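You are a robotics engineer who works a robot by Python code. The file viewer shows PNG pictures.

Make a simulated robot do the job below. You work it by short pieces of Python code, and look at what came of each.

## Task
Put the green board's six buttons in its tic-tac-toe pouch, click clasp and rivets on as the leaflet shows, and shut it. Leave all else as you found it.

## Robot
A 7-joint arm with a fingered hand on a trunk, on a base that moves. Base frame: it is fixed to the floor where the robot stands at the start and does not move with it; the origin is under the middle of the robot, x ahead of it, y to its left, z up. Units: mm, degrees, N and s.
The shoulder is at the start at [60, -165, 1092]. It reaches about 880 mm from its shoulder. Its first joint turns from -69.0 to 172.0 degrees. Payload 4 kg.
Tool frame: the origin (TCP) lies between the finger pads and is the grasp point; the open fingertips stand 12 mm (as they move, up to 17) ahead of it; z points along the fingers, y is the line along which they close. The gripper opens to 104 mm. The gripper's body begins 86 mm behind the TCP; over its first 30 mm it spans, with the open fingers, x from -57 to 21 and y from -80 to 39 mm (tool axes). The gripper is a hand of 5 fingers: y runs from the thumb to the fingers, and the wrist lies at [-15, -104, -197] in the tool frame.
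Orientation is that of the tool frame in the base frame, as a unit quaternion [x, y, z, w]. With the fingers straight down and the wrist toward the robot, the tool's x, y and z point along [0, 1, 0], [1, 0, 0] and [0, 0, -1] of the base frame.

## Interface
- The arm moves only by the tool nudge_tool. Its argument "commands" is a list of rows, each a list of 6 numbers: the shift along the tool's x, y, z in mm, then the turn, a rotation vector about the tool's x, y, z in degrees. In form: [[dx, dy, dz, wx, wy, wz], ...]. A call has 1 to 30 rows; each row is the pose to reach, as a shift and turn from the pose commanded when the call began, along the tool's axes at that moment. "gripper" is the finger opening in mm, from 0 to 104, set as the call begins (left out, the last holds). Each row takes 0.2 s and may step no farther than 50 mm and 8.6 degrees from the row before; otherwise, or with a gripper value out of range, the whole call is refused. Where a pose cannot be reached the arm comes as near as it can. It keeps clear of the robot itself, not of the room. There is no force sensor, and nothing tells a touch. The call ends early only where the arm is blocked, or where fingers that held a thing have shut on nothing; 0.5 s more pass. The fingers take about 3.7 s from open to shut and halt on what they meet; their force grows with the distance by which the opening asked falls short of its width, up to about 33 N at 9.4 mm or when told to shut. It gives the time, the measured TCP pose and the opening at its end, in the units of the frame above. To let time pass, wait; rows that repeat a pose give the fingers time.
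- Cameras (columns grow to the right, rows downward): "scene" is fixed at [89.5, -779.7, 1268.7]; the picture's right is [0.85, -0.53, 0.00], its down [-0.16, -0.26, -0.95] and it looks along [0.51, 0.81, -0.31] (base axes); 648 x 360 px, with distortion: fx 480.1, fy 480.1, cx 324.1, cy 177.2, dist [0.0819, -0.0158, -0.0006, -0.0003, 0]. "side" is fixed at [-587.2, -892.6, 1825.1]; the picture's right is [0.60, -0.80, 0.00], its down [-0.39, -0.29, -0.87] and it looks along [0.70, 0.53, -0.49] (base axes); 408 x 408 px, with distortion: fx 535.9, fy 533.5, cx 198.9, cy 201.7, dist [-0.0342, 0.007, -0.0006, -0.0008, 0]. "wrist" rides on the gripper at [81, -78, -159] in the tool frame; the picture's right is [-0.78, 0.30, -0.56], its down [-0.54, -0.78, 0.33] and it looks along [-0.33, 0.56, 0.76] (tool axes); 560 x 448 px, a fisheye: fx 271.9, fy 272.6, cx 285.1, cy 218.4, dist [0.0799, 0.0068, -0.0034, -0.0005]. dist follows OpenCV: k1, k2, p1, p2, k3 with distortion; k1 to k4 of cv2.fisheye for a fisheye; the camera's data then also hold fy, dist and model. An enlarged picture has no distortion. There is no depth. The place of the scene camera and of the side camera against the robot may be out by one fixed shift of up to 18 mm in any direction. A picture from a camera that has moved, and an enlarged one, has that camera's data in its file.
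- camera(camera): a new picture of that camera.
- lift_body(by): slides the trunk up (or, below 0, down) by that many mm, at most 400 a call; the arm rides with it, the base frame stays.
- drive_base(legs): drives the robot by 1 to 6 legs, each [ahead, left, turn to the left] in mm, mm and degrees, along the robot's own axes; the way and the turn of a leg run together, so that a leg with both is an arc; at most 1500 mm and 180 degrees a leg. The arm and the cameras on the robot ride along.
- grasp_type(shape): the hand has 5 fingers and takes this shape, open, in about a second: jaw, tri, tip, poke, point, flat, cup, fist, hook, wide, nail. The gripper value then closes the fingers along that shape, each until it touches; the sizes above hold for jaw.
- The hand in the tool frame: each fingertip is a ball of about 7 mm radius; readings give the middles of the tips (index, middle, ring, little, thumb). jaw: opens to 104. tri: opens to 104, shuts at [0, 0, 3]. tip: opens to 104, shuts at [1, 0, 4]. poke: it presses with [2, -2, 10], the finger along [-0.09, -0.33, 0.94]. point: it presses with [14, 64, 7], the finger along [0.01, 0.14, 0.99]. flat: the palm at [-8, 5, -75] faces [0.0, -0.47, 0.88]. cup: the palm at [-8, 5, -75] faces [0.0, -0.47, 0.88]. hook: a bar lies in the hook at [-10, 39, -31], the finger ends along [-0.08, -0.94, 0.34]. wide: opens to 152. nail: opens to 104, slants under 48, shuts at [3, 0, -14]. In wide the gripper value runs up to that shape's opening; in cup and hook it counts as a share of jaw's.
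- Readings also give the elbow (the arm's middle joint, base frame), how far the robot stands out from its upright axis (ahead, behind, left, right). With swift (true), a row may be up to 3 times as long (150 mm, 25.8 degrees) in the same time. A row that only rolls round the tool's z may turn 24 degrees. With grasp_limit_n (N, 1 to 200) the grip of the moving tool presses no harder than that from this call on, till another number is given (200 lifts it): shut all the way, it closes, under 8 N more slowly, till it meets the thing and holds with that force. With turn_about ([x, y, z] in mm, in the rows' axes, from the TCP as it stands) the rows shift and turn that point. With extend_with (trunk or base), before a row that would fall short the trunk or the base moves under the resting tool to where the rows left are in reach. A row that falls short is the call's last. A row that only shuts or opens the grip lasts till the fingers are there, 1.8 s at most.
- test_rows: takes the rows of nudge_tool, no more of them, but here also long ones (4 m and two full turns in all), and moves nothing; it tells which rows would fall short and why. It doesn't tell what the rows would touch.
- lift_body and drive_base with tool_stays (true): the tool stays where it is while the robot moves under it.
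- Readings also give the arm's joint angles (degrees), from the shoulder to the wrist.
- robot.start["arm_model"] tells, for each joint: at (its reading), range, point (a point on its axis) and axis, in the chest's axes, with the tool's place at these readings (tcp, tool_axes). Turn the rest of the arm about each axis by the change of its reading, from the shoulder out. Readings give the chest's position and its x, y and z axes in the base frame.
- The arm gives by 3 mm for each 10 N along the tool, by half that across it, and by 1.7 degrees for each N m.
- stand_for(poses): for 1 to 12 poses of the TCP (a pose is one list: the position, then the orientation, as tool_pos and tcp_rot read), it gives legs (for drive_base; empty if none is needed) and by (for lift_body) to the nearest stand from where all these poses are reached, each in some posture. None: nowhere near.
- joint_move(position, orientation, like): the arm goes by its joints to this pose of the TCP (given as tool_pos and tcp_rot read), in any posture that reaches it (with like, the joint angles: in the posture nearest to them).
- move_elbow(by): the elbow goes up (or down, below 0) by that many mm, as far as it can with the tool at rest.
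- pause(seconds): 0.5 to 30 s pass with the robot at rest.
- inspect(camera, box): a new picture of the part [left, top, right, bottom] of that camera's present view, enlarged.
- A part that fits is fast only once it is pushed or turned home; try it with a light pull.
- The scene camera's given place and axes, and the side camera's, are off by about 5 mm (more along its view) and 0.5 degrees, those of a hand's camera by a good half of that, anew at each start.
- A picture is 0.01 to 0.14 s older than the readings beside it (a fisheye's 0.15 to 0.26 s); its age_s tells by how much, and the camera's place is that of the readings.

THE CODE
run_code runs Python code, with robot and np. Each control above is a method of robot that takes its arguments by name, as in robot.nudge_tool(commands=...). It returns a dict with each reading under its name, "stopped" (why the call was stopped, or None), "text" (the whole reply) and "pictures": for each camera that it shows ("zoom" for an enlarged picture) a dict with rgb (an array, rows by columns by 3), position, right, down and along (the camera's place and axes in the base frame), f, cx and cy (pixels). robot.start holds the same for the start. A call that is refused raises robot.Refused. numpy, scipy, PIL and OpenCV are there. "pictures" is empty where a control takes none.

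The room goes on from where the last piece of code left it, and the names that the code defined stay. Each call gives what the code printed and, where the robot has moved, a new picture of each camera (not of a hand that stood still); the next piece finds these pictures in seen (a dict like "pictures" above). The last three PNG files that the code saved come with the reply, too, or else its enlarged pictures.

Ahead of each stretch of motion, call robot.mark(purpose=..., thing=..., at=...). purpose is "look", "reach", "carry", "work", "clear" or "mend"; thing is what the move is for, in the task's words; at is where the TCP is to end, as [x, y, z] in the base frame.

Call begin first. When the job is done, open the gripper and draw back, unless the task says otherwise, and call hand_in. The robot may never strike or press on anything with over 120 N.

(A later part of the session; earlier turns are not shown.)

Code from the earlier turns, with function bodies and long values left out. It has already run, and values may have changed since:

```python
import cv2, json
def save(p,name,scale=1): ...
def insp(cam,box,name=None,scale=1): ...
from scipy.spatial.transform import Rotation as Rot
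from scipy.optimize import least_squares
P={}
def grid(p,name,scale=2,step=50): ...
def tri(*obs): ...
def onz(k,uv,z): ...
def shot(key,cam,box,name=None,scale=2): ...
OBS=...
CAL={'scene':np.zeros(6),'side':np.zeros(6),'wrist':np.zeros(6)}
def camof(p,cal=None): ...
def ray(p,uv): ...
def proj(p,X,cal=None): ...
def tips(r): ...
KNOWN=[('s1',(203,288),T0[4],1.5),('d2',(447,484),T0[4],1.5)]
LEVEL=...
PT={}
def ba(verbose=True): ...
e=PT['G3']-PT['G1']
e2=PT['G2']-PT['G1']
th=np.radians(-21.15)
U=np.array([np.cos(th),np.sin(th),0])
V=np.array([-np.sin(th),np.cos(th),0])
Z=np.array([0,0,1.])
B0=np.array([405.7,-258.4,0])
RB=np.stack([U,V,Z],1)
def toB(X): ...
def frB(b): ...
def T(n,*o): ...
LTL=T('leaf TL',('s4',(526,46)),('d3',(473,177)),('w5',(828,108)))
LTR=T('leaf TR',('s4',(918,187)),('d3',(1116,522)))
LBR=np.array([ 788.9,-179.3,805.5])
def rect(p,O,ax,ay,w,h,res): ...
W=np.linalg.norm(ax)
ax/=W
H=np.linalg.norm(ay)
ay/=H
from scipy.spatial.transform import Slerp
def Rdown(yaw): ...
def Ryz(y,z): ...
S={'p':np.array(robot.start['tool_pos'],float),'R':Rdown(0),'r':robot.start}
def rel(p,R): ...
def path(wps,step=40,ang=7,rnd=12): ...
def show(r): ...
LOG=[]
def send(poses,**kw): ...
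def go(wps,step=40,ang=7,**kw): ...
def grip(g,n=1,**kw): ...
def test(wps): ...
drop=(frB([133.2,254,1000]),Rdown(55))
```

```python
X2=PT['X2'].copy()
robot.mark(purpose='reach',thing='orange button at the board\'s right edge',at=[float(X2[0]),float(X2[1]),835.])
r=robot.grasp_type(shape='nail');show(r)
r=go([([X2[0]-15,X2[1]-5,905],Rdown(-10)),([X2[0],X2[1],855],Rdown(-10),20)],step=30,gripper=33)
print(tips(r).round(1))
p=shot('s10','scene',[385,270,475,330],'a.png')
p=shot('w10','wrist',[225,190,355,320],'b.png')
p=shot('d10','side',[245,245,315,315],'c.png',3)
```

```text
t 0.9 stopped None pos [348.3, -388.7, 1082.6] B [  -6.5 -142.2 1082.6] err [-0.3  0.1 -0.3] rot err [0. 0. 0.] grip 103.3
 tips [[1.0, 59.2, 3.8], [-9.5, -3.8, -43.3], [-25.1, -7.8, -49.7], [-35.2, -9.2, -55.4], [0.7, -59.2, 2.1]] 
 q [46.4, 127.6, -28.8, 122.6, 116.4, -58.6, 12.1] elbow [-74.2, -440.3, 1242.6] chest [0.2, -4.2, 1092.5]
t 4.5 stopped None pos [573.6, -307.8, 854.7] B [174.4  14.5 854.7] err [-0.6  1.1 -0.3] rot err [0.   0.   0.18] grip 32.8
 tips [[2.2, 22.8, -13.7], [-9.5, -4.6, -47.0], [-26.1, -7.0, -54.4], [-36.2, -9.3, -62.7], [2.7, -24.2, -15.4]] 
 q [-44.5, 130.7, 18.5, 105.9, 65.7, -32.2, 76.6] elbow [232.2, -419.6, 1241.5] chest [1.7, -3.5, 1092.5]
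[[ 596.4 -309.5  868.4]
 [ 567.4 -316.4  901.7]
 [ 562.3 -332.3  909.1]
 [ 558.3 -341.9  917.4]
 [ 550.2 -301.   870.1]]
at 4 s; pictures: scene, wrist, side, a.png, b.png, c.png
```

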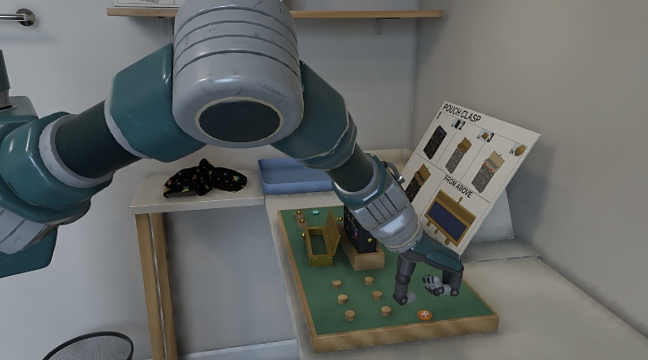

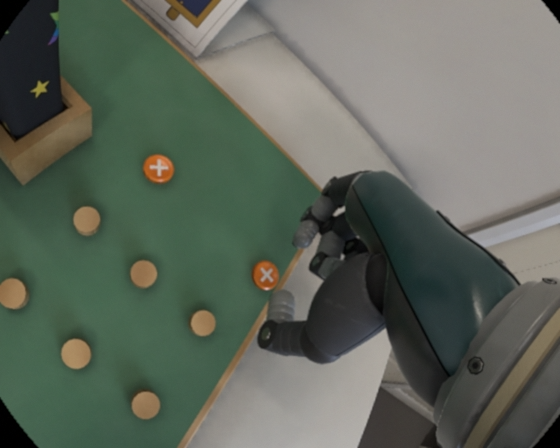

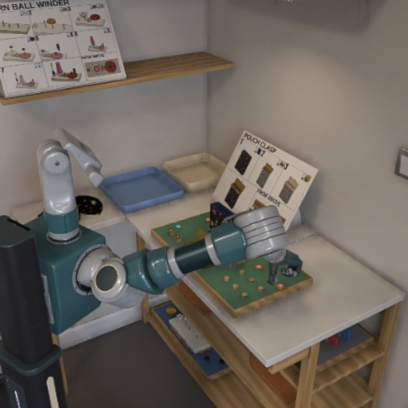

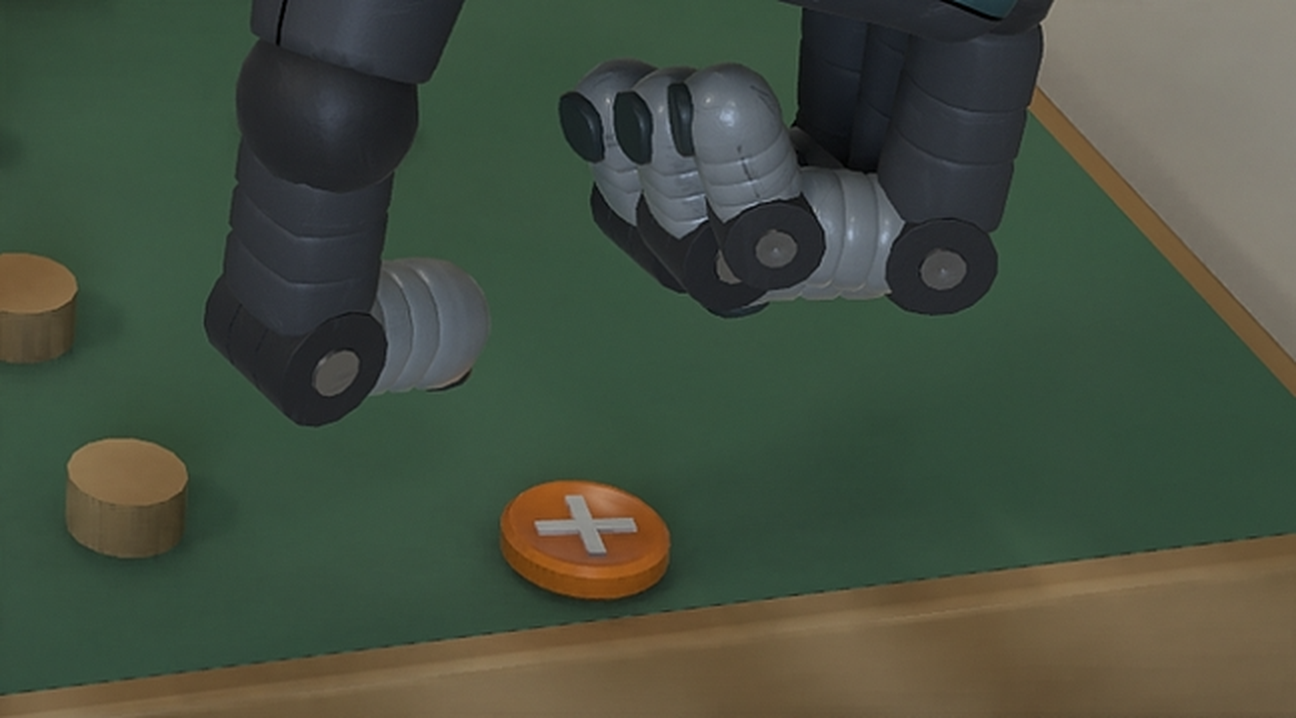

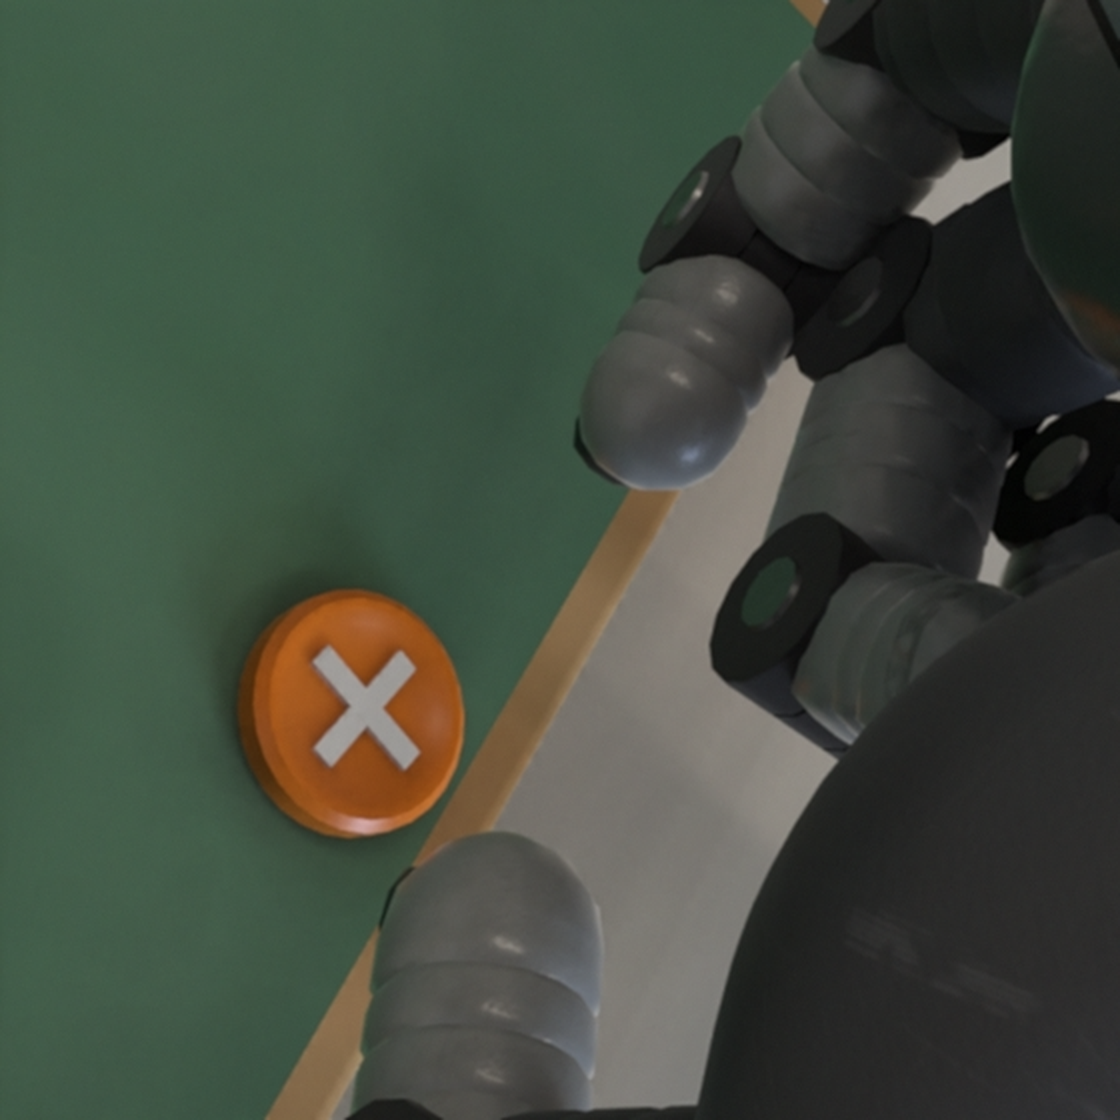

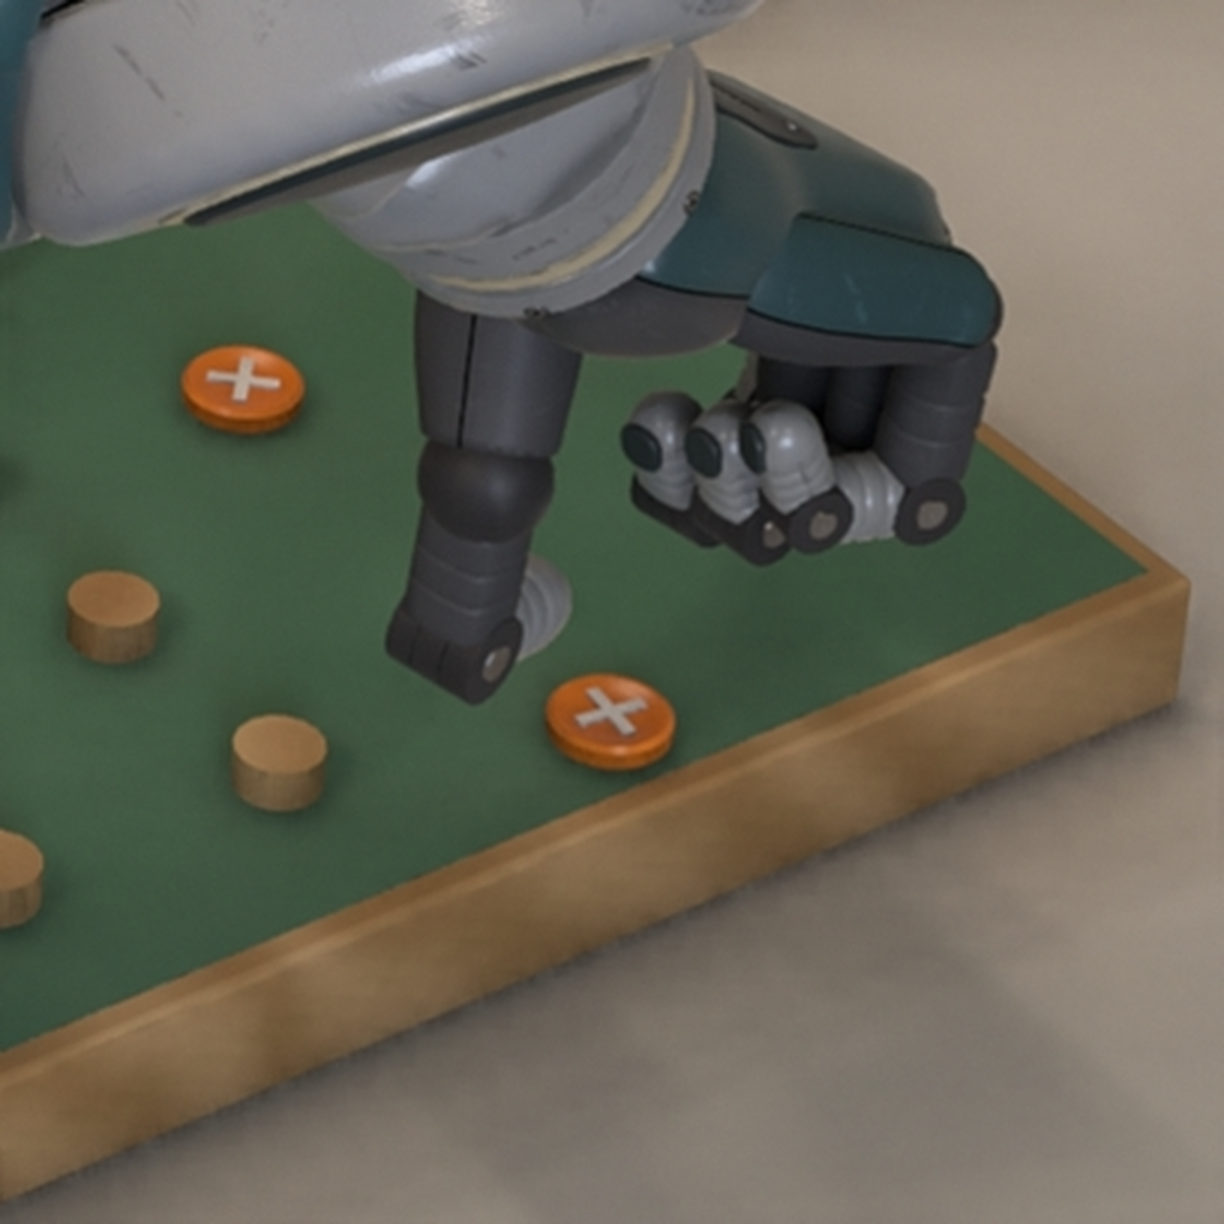

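```python
p=shot('w11','wrist',[60,140,300,420],'a.png')
p=shot('w12','wrist',[0,50,130,190],'b.png')
for k in ['w10','w11','w12','s10','d10']:
    print(k,{n:proj(k,PT[n]).round().tolist() for n in PT if (proj(k,PT[n])>0).all() and (proj(k,PT[n])<1224).all()})
T1=tips(r)
for k in ['w10','s10','d10']: print(k,proj(k,T1).round().tolist())
print(P['w10']['position'],P['w11']['position'])
```

```text
w10 {'X2': [372.0, 700.0], 'G2': [869.0, 81.0]}
w11 {'A2': [259.0, 765.0], 'A3': [528.0, 926.0], 'B1': [362.0, 280.0], 'B2': [578.0, 446.0], 'B3': [766.0, 592.0], 'X1': [630.0, 122.0], 'X2': [957.0, 437.0], 'G2': [1130.0, 222.0], 'hFRb': [36.0, 151.0]}
w12 {'B1': [906.0, 1140.0], 'stYl': [518.0, 468.0], 'hFR': [348.0, 837.0], 'hBR': [891.0, 637.0], 'hFRb': [474.0, 970.0]}
s10 {'B2': [19.0, 279.0], 'B3': [126.0, 468.0], 'X1': [328.0, 104.0], 'X2': [585.0, 524.0]}
d10 {'B2': [113.0, 597.0], 'B3': [279.0, 743.0], 'X1': [244.0, 379.0], 'X2': [610.0, 711.0], 'G2': [1146.0, 570.0], 'hBR': [1.0, 153.0]}
w10 [[635.0, 380.0], [948.0, 657.0], [1195.0, 786.0], [1395.0, 871.0], [466.0, 899.0]]
s10 [[729.0, 251.0], [621.0, 111.0], [686.0, 125.0], [723.0, 108.0], [423.0, 313.0]]
d10 [[693.0, 491.0], [660.0, 429.0], [732.0, 442.0], [776.0, 434.0], [515.0, 595.0]]
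[ 509.  -215.6 1013.9] [ 509.  -215.6 1013.9]
at 4 s; pictures: a.png, b.png
```

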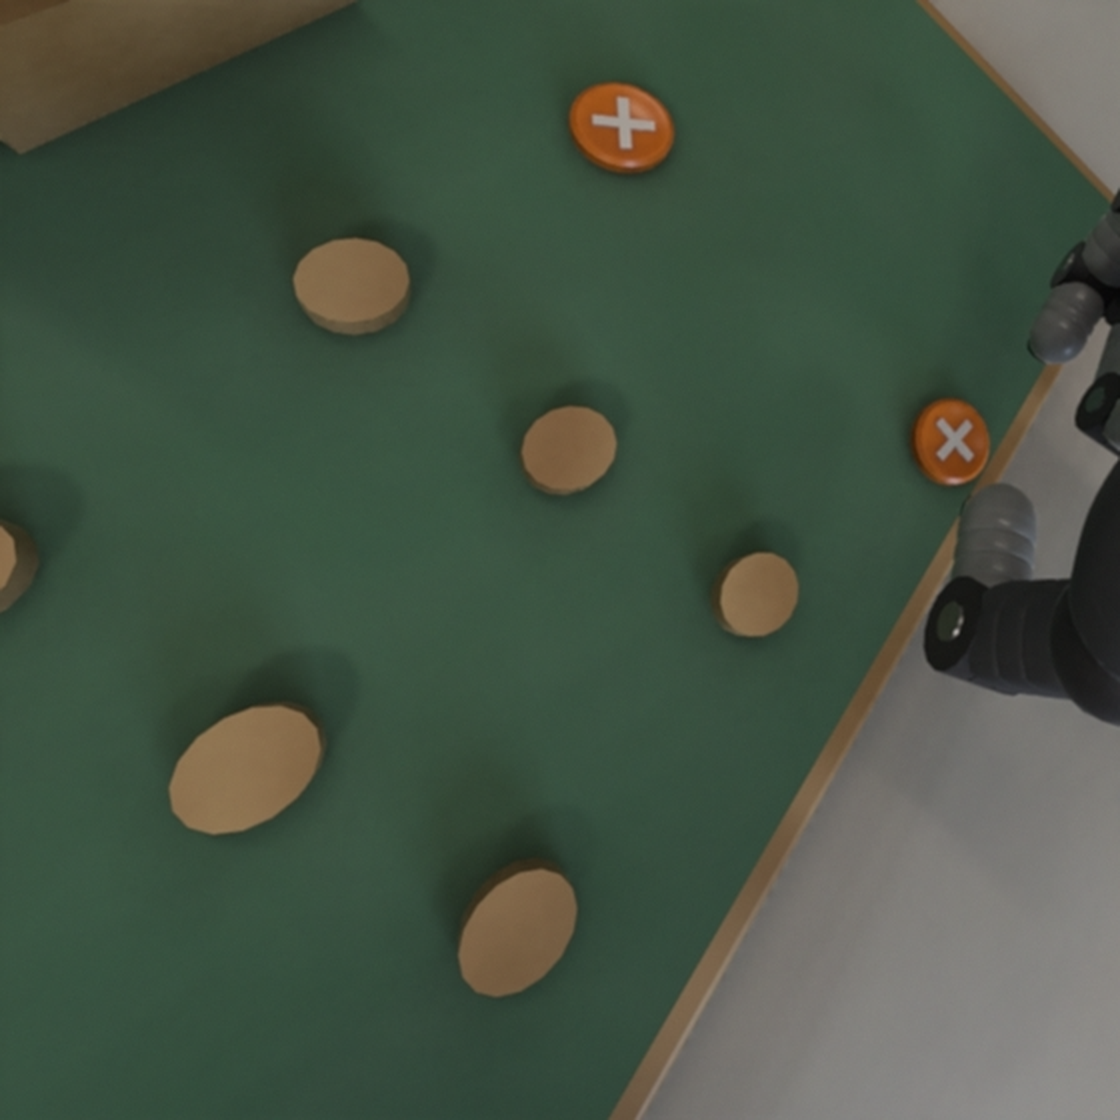

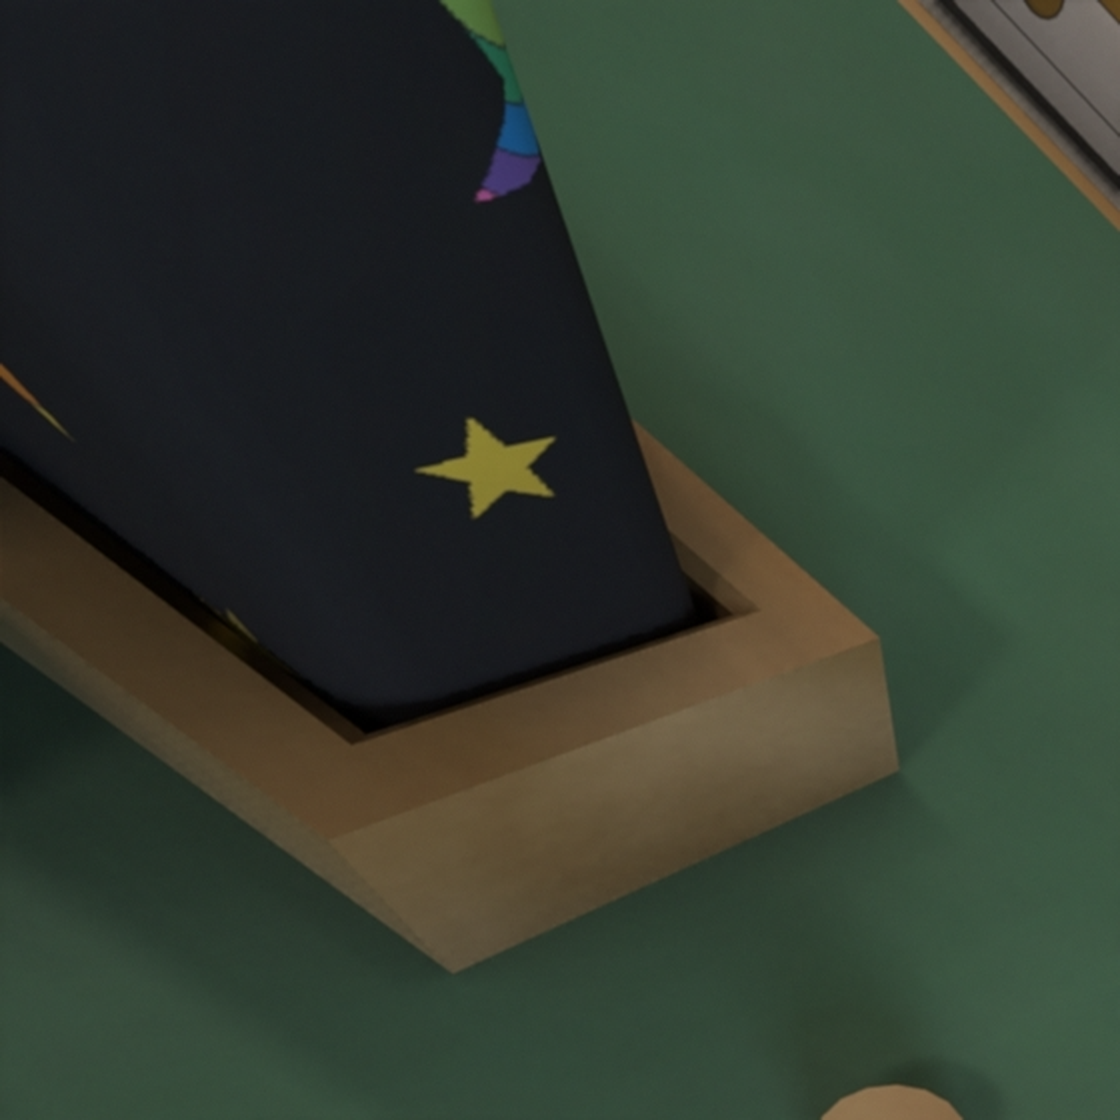

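```python
def add(k,**d):
    for n,uv in d.items(): OBS.setdefault(n,[]).append((k,uv))
add('w11',A2=(247,769),A3=(518,931),B1=(352,280),B2=(570,447),B3=(759,594),X1=(624,123),X2=(955,439))
add('w12',stYl=(493,468),hFR=(329,839),hBR=(880,638),hFRb=(454,973))
add('d10',X1=(244,379))
KNOWN+= [('w10',(662,410),T1[0],1.0),('w10',(487,940),T1[4],1.0),('s10',(425,324),T1[4],1.0),('d10',(522,602),T1[4],1.5),('s10',(733,114),T1[3],1.5)]
DP={}
def pk(p): return tuple(np.round(p['position'],1))
def camof(p,cal=None,dp=None):
    cal=cal or CAL; dp=DP if dp is None else dp
    M=np.stack([p['right'],p['down'],p['along']],1)
    c=cal[p['cam']]
    if p['cam']=='wrist' and pk(p) in dp: c=c+dp[pk(p)]
    return np.array(p['position'])+M@c[:3], M@Rot.from_rotvec(np.radians(c[3:])).as_matrix()
def ba(verbose=True):
    names=[n for n in OBS if len(OBS[n])>1]
    used=sorted({k for n in names for k,_ in OBS[n]}|{k[0] for k in KNOWN})
    pks=sorted({pk(P[k]) for k in used if P[k]['cam']=='wrist'});m=18+6*len(pks)
    X0=[tri(*OBS[n])[0] for n in names]
    x0=np.concatenate([CAL['scene'],CAL['side'],CAL['wrist']]+[DP.get(k,np.zeros(6)) for k in pks]+X0)
    def loc(k,uv):
        p=P[k];s=p['scale'];d=np.array([((uv[0]+.5)/s-.5-p['cx'])/p['f'],((uv[1]+.5)/s-.5-p['cy'])/p['f'],1]);return d/np.linalg.norm(d)
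    ci=np.array([used.index(k) for n in names for k,_ in OBS[n]]+[used.index(k[0]) for k in KNOWN])
    pi=np.array([i for i,n in enumerate(names) for _ in OBS[n]])
    D=np.array([loc(k,uv) for n in names for k,uv in OBS[n]]+[loc(k[0],k[1]) for k in KNOWN])
    sg=np.array([0.25]*len(pi)+[k[3] for k in KNOWN]);KX=np.array([k[2] for k in KNOWN])
    def f(x):
        cal={'scene':x[:6],'side':x[6:12],'wrist':x[12:18]};dd=x[18:m].reshape(-1,6);dp=dict(zip(pks,dd))
        cams=[camof(P[k],cal,dp) for k in used];O=np.array([c[0] for c in cams])[ci];M=np.array([c[1] for c in cams])[ci]
        X=x[m:].reshape(-1,3)
        r=[x[:3]/10,x[3:6]/0.4,x[6:9]/10,x[9:12]/0.4,x[12:15]/3,x[15:18]/0.25,(dd[:,:3]/0.5).ravel(),(dd[:,3:]/0.08).ravel()]
        r.append((np.cross(np.einsum('nij,nj->ni',M,D),np.vstack([X[pi],KX])-O)/sg[:,None]).ravel())
        for L in LEVEL:
            z=np.array([X[names.index(n)][2] for n in L]); r.append((z-z.mean())/0.2)
        return np.concatenate(r)
    s=least_squares(f,x0,loss='soft_l1',f_scale=2);x=s.x
    CAL.update({'scene':x[:6],'side':x[6:12],'wrist':x[12:18]});DP.update(dict(zip(pks,x[18:m].reshape(-1,6))))
    PT.update(dict(zip(names,x[m:].reshape(-1,3))))
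    print('cost',s.cost,{k:v.round(2) for k,v in CAL.items()},[v.round(2) for v in DP.values()])
    if verbose:
        for n in names: print(n,PT[n].round(1),toB(PT[n]),tri(*OBS[n])[1])
ba()
for k,uv,X,s in KNOWN: print(k,uv,proj(k,X).round())
```

```text
cost 38.82223689568595 {'scene': array([-1.14, -6.77, -2.68, -0.29,  0.2 ,  0.15]), 'side': array([-4.08, -5.92, -0.28,  0.02, -0.19, -0.29]), 'wrist': array([-0.74, -2.88,  7.39,  0.2 , -0.24, -0.11])} [array([-0.05,  0.04,  0.09,  0.02,  0.  , -0.04]), array([ 0.03, -0.12,  0.04,  0.  , -0.02,  0.03])]
A1 [ 507.6 -157.8  836.8] [ 58.7 130.6 836.8] [0.1, 0.1]
A2 [ 490.7 -202.1  836.8] [ 59.   83.2 836.8] [0.2, 0.1, 0.1, 0.0]
A3 [ 473.7 -246.4  836.8] [ 59.1  35.7 836.8] [0.2, 0.2, 0.1, 0.0]
B1 [ 563.5 -179.   836.9] [118.5 131.  836.9] [0.0, 0.3, 0.1, 0.2]
B2 [ 546.5 -223.5  836.8] [118.7  83.3 836.8] [0.1, 0.3, 0.2, 0.1]
B3 [ 529.3 -268.   836.8] [118.7  35.7 836.8] [0.2, 0.3, 0.1, 0.1]
X1 [ 620.  -204.9  833. ] [180.6 127.2 833. ] [0.1, 0.1, 0.1, 0.1]
X2 [ 575.9 -306.5  833.2] [176.1  16.6 833.2] [0.1, 0.3, 0.1, 0.2]
G1 [ 407.5 -256.3  828.6] [  0.9   2.6 828.6] [0.4, 0.3, 0.2]
G2 [ 674.5 -358.9  828.6] [286.9   3.2 828.6] [0.2, 0.3, 0.1]
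G3 [587.8 213.5 828.7] [ -0.4 505.8 828.7] [0.6, 0.6]
O1 [652.5 150.3 833. ] [ 82.7 470.2 833. ] [0.1, 0.0, 0.1]
ballF [532.3  -0.4 860.4] [ 25.  286.3 860.4] [0.1, 0.2, 0.2]
ballL [595.  -41.5 895.7] [ 98.3 270.5 895.7] [0.1, 0.2, 0.1]
cFL [566.   54.3 849.1] [ 36.6 349.5 849.1] [0.1, 0.1, 0.1]
ciFL [569.   45.1 849.2] [ 42.8 342.  849.2] [0.4, 0.7, 0.4]
ciBL [596.8  31.9 849.1] [ 73.4 339.7 849.1] [0.2, 0.3, 0.4]
ciFR [513.8 -67.1 849.1] [ 31.8 217.4 849.1] [0.1, 0.1]
ciBR [540.4 -80.2 849.1] [ 61.3 214.8 849.1] [0.1, 0.1]
H1 [620.7 -22.9 978.1] [115.6 297.2 978.1] [0.2, 0.3, 0.2]
H2 [591.6 -97.8 978.1] [115.5 216.9 978.1] [0.1, 0.2, 0.1]
stYl [ 601.4 -130.   883.3] [136.1 190.4 883.3] [0.1, 0.2, 0.2]
stG [ 587.8 -123.5  927.2] [121.1 191.5 927.2] [0.1, 0.1]
stYu [ 586.4 -120.3  951.2] [118.7 194.  951.2] [0.0, 0.0]
stP [606.2 -61.2 981.4] [115.8 256.2 981.4] [0.2, 0.0, 0.2]
hFR [ 568.1 -129.2  858.4] [104.8 179.1 858.4] [0.0, 0.1, 0.1]
hBR [ 621.7 -150.1  858.7] [162.3 178.9 858.7] [0.2, 0.2, 0.3, 0.2]
hFRb [ 568.2 -129.6  828.7] [105.1 178.7 828.7] [0.1, 0.2, 0.2]
s1 (203, 288) [200. 291.]
d2 (447, 484) [444. 483.]
s3 (635, 520) [646. 524.]
s3 (765, 583) [762. 583.]
s3 (886, 600) [884. 599.]
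s3 (990, 455) [996. 457.]
d2 (737, 186) [744. 190.]
d2 (817, 220) [818. 219.]
d2 (895, 230) [899. 233.]
d2 (972, 180) [975. 183.]
w10 (662, 410) [654. 409.]
w10 (487, 940) [485. 938.]
s10 (425, 324) [426. 318.]
d10 (522, 602) [523. 600.]
s10 (733, 114) [727. 112.]
at 4 s; pictures: none, as the robot has not moved
```

```python
NM=np.array([2.5,-0.5,0])
def tcp_for(X,R,z): 
    p=np.array(X,float)-R.apply(NM);p[2]=z;return p
R=Rdown(-10);off=np.array([-0.4,0.7,0])
g=tcp_for(PT['X2'],R,821)-off
r=go([(g+[0,0,12],R,15),(g,R,6)])
print(tips(r).round(1))
p=shot('s11','scene',[385,280,475,330],'a.png')
p=shot('w13','wrist',[235,200,345,320],'b.png')
```

```text
t 5.6 stopped None pos [575.3, -309.1, 821.0] B [176.5  13.9 821. ] err [-1.1  0.6  0. ] rot err [0.   0.   0.18] grip 32.8
 tips [[2.2, 22.8, -13.7], [-9.5, -4.6, -47.0], [-26.1, -7.0, -54.4], [-36.2, -9.3, -62.7], [2.7, -24.2, -15.4]] 
 q [-50.7, 130.2, 20.7, 104.5, 58.7, -31.5, 81.9] elbow [244.5, -420.2, 1220.1] chest [1.8, -3.5, 1092.5]
[[ 598.1 -310.8  834.7]
 [ 569.1 -317.7  868. ]
 [ 564.  -333.6  875.4]
 [ 560.  -343.2  883.7]
 [ 551.9 -302.3  836.4]]
at 6 s; pictures: scene, wrist, side, a.png, b.png
```

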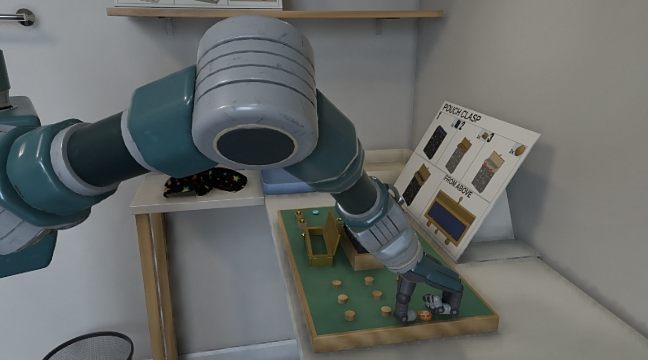

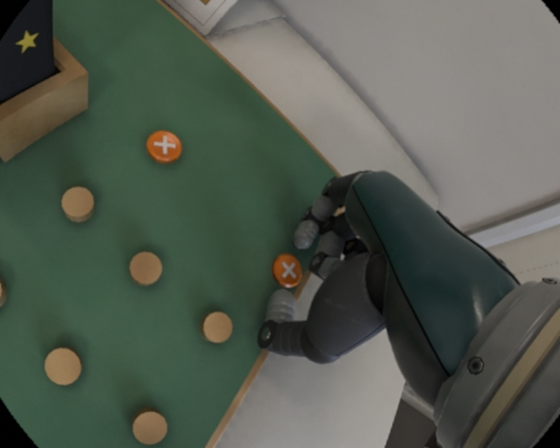

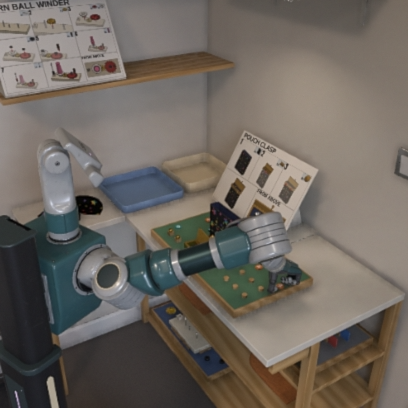

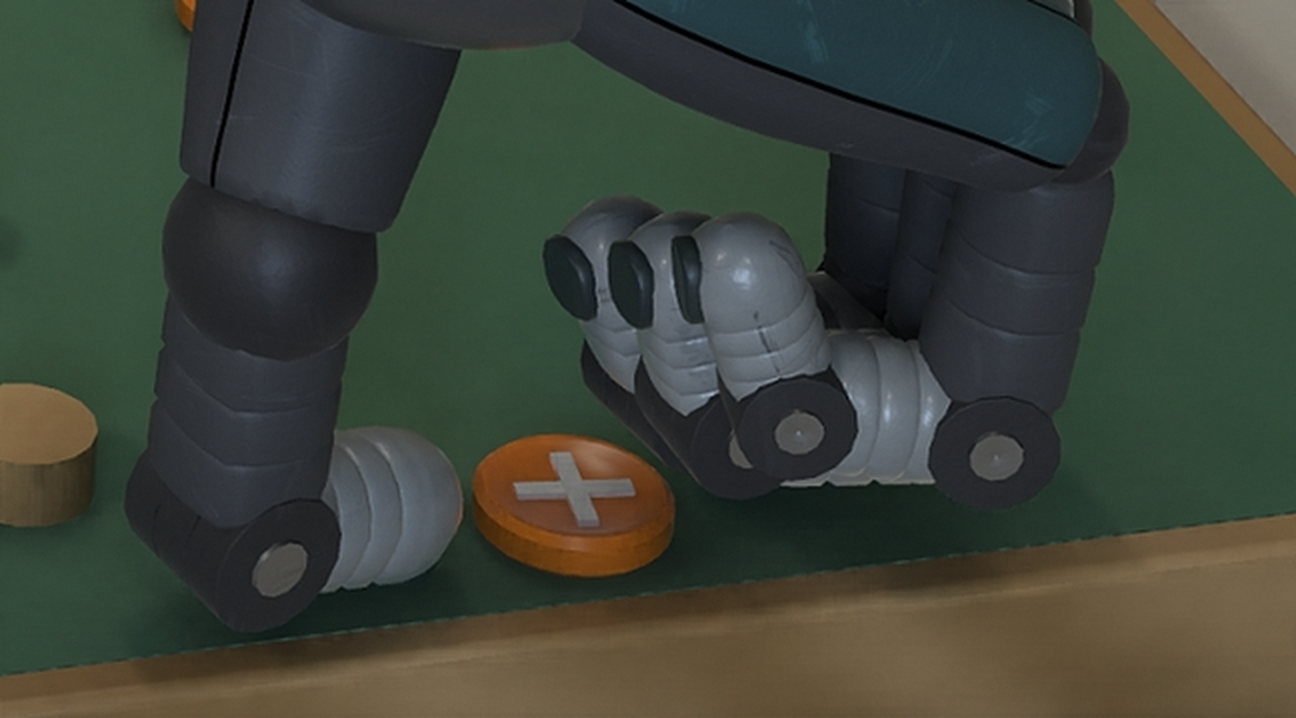

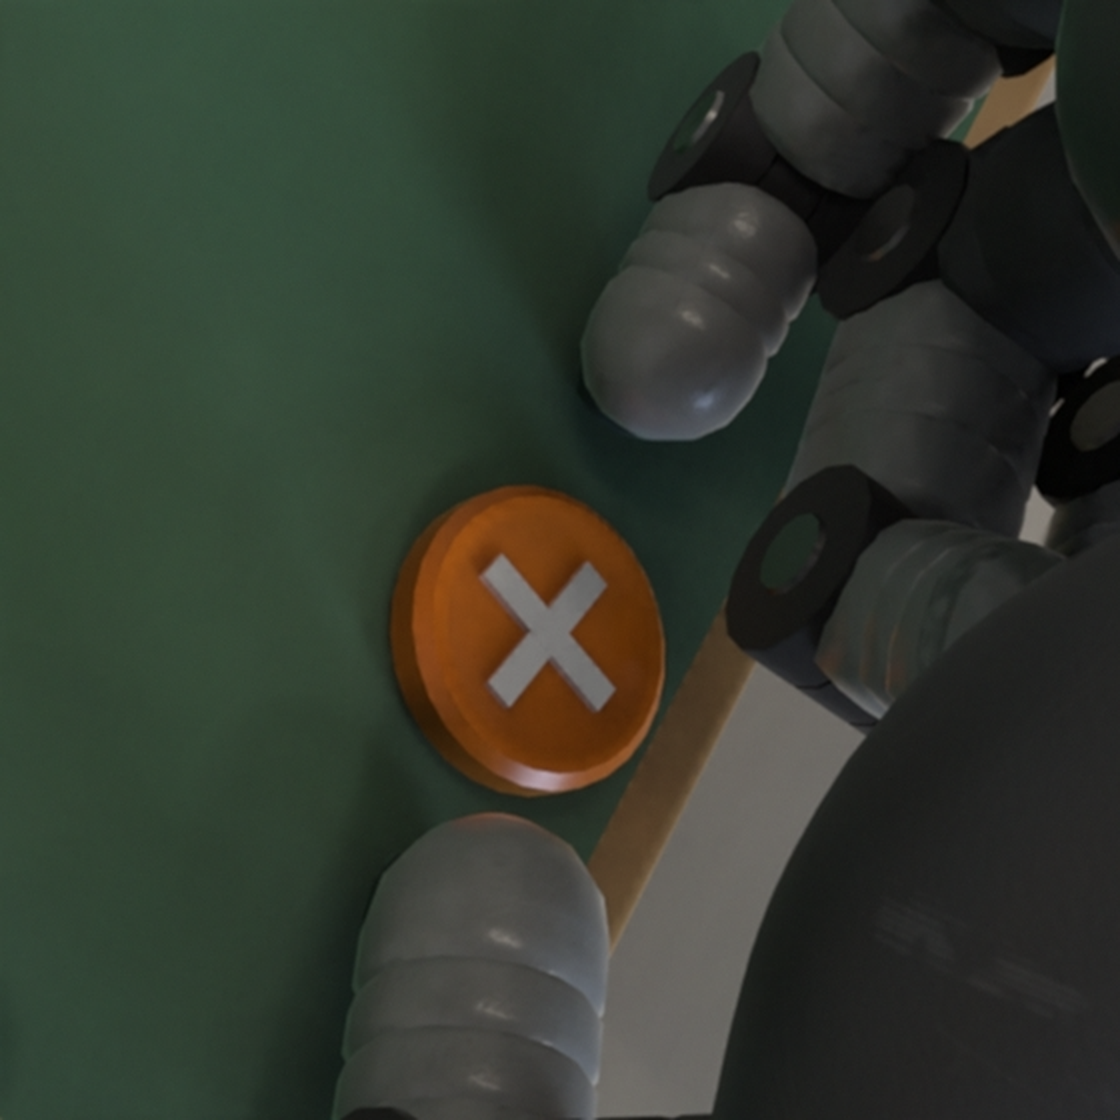

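```python
print(onz('w13',(549,632),833.1),tri(('w13',(549,632)),('s11',(575,488))))
r=go([(S['p']+[0,0,-2.5],R,6)])
print(tips(r).round(1))
```

```text
[ 575.54780427 -305.14063033  833.1       ] (array([ 576.3, -306. ,  832.2]), [0.4, 0.4])
t 6.0 stopped None pos [575.1, -308.1, 820.4] B [175.9  14.8 820.4] err [-1.3  1.6  1.9] rot err [0.   0.   0.18] grip 32.9
 tips [[1.3, 23.2, -14.5], [-9.5, -4.6, -47.0], [-26.1, -7.0, -54.4], [-36.2, -9.3, -62.7], [2.7, -24.2, -15.4]] 
 q [-51.0, 130.1, 20.8, 104.4, 58.3, -31.5, 82.1] elbow [244.7, -418.5, 1217.8] chest [1.5, -3.4, 1092.5]
[[ 598.2 -310.8  834.9]
 [ 568.9 -316.7  867.4]
 [ 563.8 -332.6  874.8]
 [ 559.8 -342.2  883.1]
 [ 551.7 -301.3  835.8]]
at 6 s; pictures: scene, wrist, side
```

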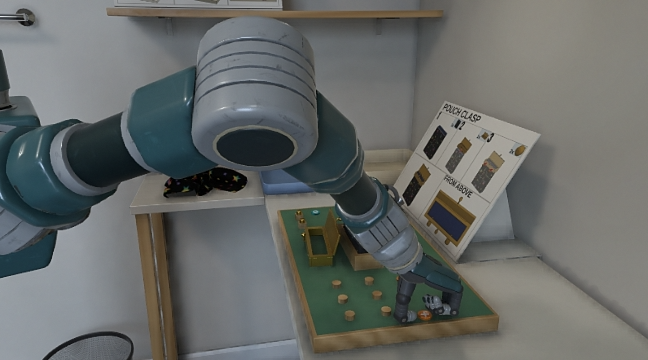

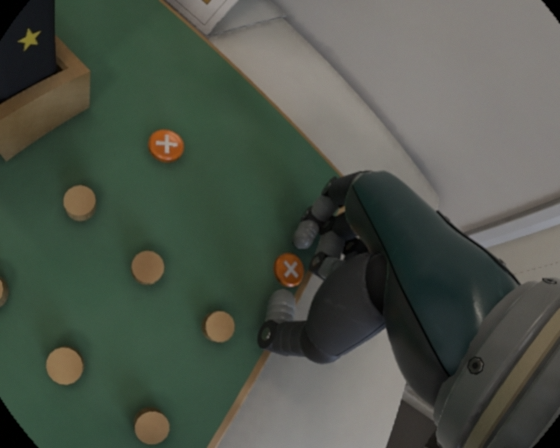

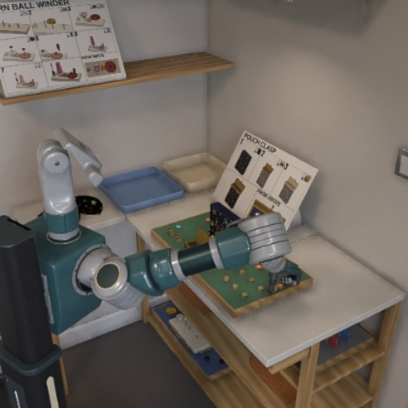

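```python
r=grip(0,1,grasp_limit_n=5)
p=shot('w14','wrist',[235,200,345,320],'c.png',1)
```

```text
t 7.5 stopped None pos [575.9, -309.3, 821.3] B [177.1  13.9 821.3] err [-0.5  0.4  2.8] rot err [ 0.07 -0.09  0.18] grip 18.1
 tips [[2.8, 16.3, -14.0], [-8.7, -3.5, -51.1], [-24.7, -6.7, -59.5], [-36.0, -8.3, -65.0], [2.0, -16.9, -14.6]] 
 q [-51.1, 130.1, 20.9, 104.2, 58.3, -31.4, 82.1] elbow [244.7, -418.5, 1217.8] chest [1.3, -3.2, 1092.5]
at 8 s; pictures: scene, wrist, side, c.png
```

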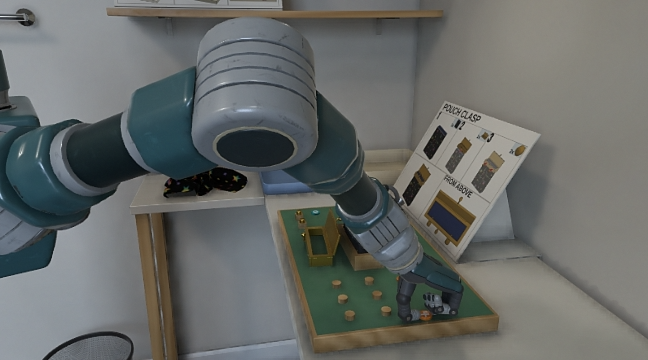

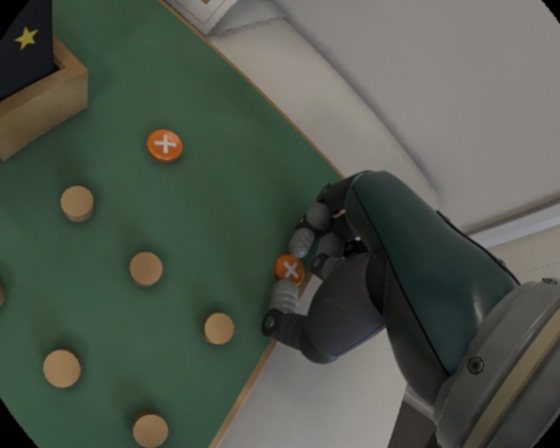

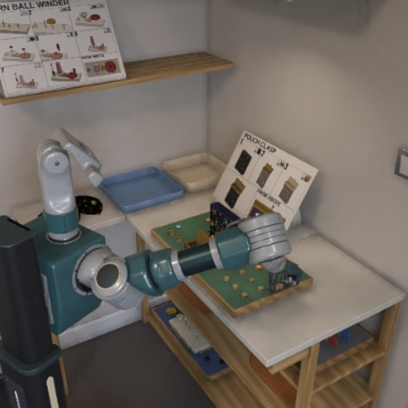

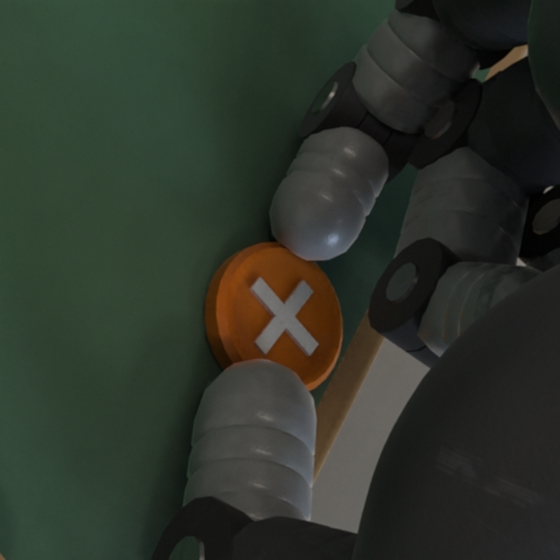

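```python
PC=frB([133.5,257,987])
robot.mark(purpose='carry',thing='orange button into the pouch',at=[float(x) for x in PC])
r=go([(S['p']+[0,0,32],R,8)])
p=shot('w14','wrist',[235,200,345,320],'c.png',1)
p=shot('s12','scene',[385,270,475,330],'a.png',1)
```

```text
t 8.8 stopped None pos [576.3, -308.4, 852.1] B [177.1  14.9 852.1] err [-0.1  1.3  1.6] rot err [0.   0.   0.18] grip 16.8
 tips [[3.2, 15.8, -13.8], [-9.2, -2.5, -57.1], [-25.1, -5.5, -64.5], [-35.6, -5.8, -68.7], [3.1, -17.1, -14.4]] 
 q [-45.3, 130.8, 18.8, 105.1, 65.8, -31.9, 76.3] elbow [237.3, -418.4, 1241.9] chest [1.6, -3.4, 1092.5]
at 9 s; pictures: scene, wrist, side, c.png, a.png
```

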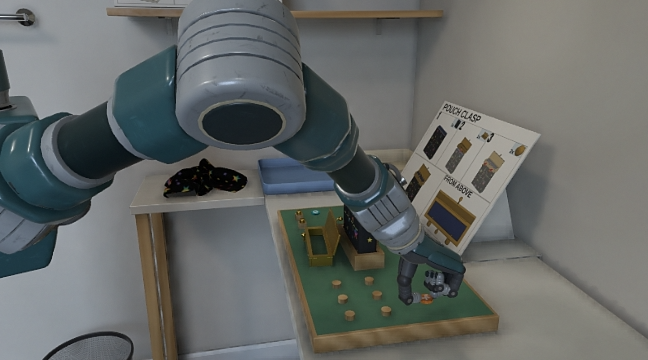

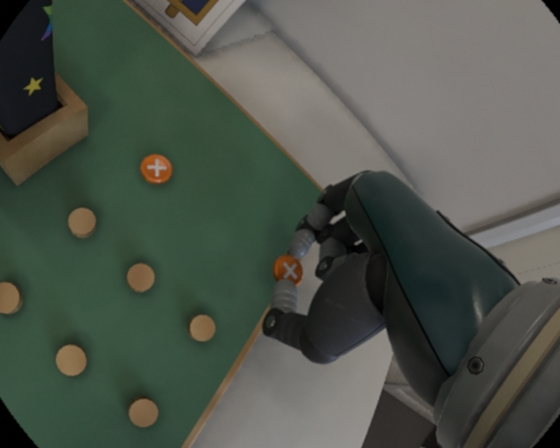

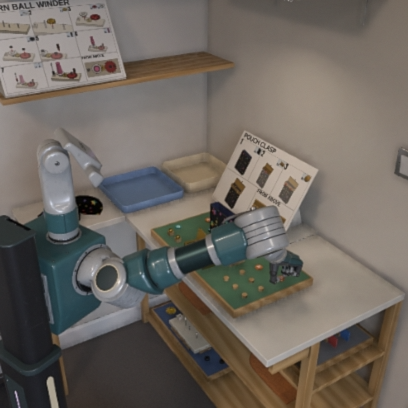

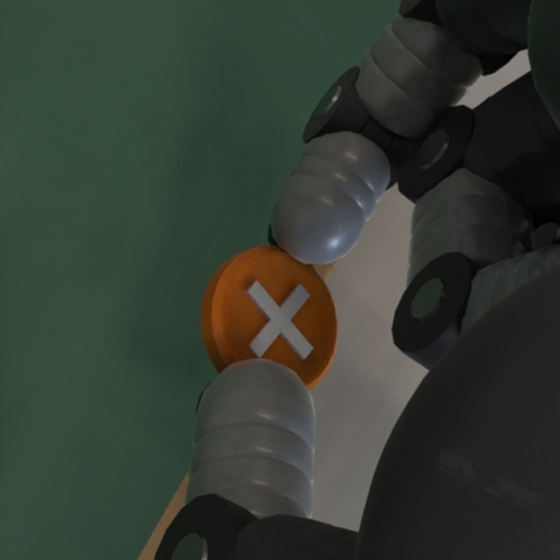

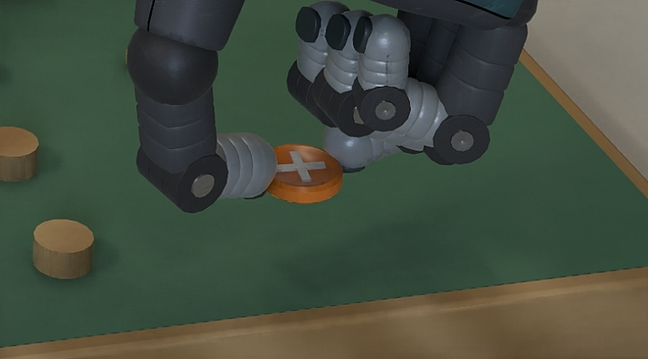

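```python
from scipy.interpolate import PchipInterpolator
def path(wps,step=40,ang=7):
    ps=[S['p']]+[np.array(w[0],float) for w in wps];Rs=[S['R']]+[w[1] for w in wps]
    t=[0]
    for i in range(1,len(ps)):
        st=wps[i-1][2] if len(wps[i-1])>2 else step
        t.append(t[-1]+max(np.linalg.norm(ps[i]-ps[i-1])/st,np.degrees((Rs[i-1].inv()*Rs[i]).magnitude())/ang,1e-3))
    n=int(np.ceil(t[-1]-1e-6));sl=Slerp(t,Rot.concatenate(Rs));pb=np.array(ps)@RB
    f=PchipInterpolator(t,pb,axis=0)
    while True:
        ts=np.linspace(0,t[-1],n+1);ts[-1]=t[-1];q=f(ts)@RB.T
        if np.linalg.norm(np.diff(q,axis=0),axis=1).max()<49: break
        n+=1
    return [(q[i],sl(ts[i])) for i in range(1,n+1)]
RD=Rdown(45)
BM=np.array([3.3,-0.5,0])
def drop_pose(v=257,z=985): return frB([133.5,v,z])-RD.apply(BM)-np.array([-0.5,0.8,0])
wp=[(frB([165,60,960]),Rdown(10),32),(frB([145,150,1008]),Rdown(32),30),(drop_pose(240,1000),RD,25),(drop_pose(245,986),RD,10)]
print(np.array([toB(p) for p,R in path(wp)]))
r=go(wp)
p=shot('w15','wrist',[190,160,390,360],'b.png')
p=shot('s13','scene',[320,140,420,210],'a.png')
p=shot('w16','wrist',[60,60,330,330],'c.png')
```

```text
[[ 175.3   20.9  884.2]
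 [ 172.3   31.7  914.5]
 [ 168.8   45.3  940.2]
 [ 164.8   60.6  960.7]
 [ 159.6   80.9  978.8]
 [ 153.2  106.7  995. ]
 [ 147.5  133.8 1005.8]
 [ 143.9  159.2 1007.9]
 [ 141.1  187.9 1006.8]
 [ 138.9  215.6 1004.6]
 [ 137.6  234.8 1001.5]
 [ 137.5  241.2  996.3]
 [ 137.5  243.6  986. ]]
t 11.8 stopped None pos [621.9, -79.1, 987.5] B [136.9 245.2 987.5] err [0.1 1.8 1.5] rot err [ 0.03  0.36 -0.03] grip 16.8
 tips [[3.2, 15.8, -13.8], [-9.2, -2.5, -57.1], [-25.1, -5.5, -64.5], [-35.6, -5.8, -68.7], [3.1, -17.1, -14.4]] 
 q [-54.8, 144.9, 52.1, 87.7, 124.3, -40.5, -7.9] elbow [301.1, -348.0, 1245.1] chest [3.2, -2.1, 1091.6]
at 12 s; pictures: scene, wrist, side, b.png, a.png, c.png
```

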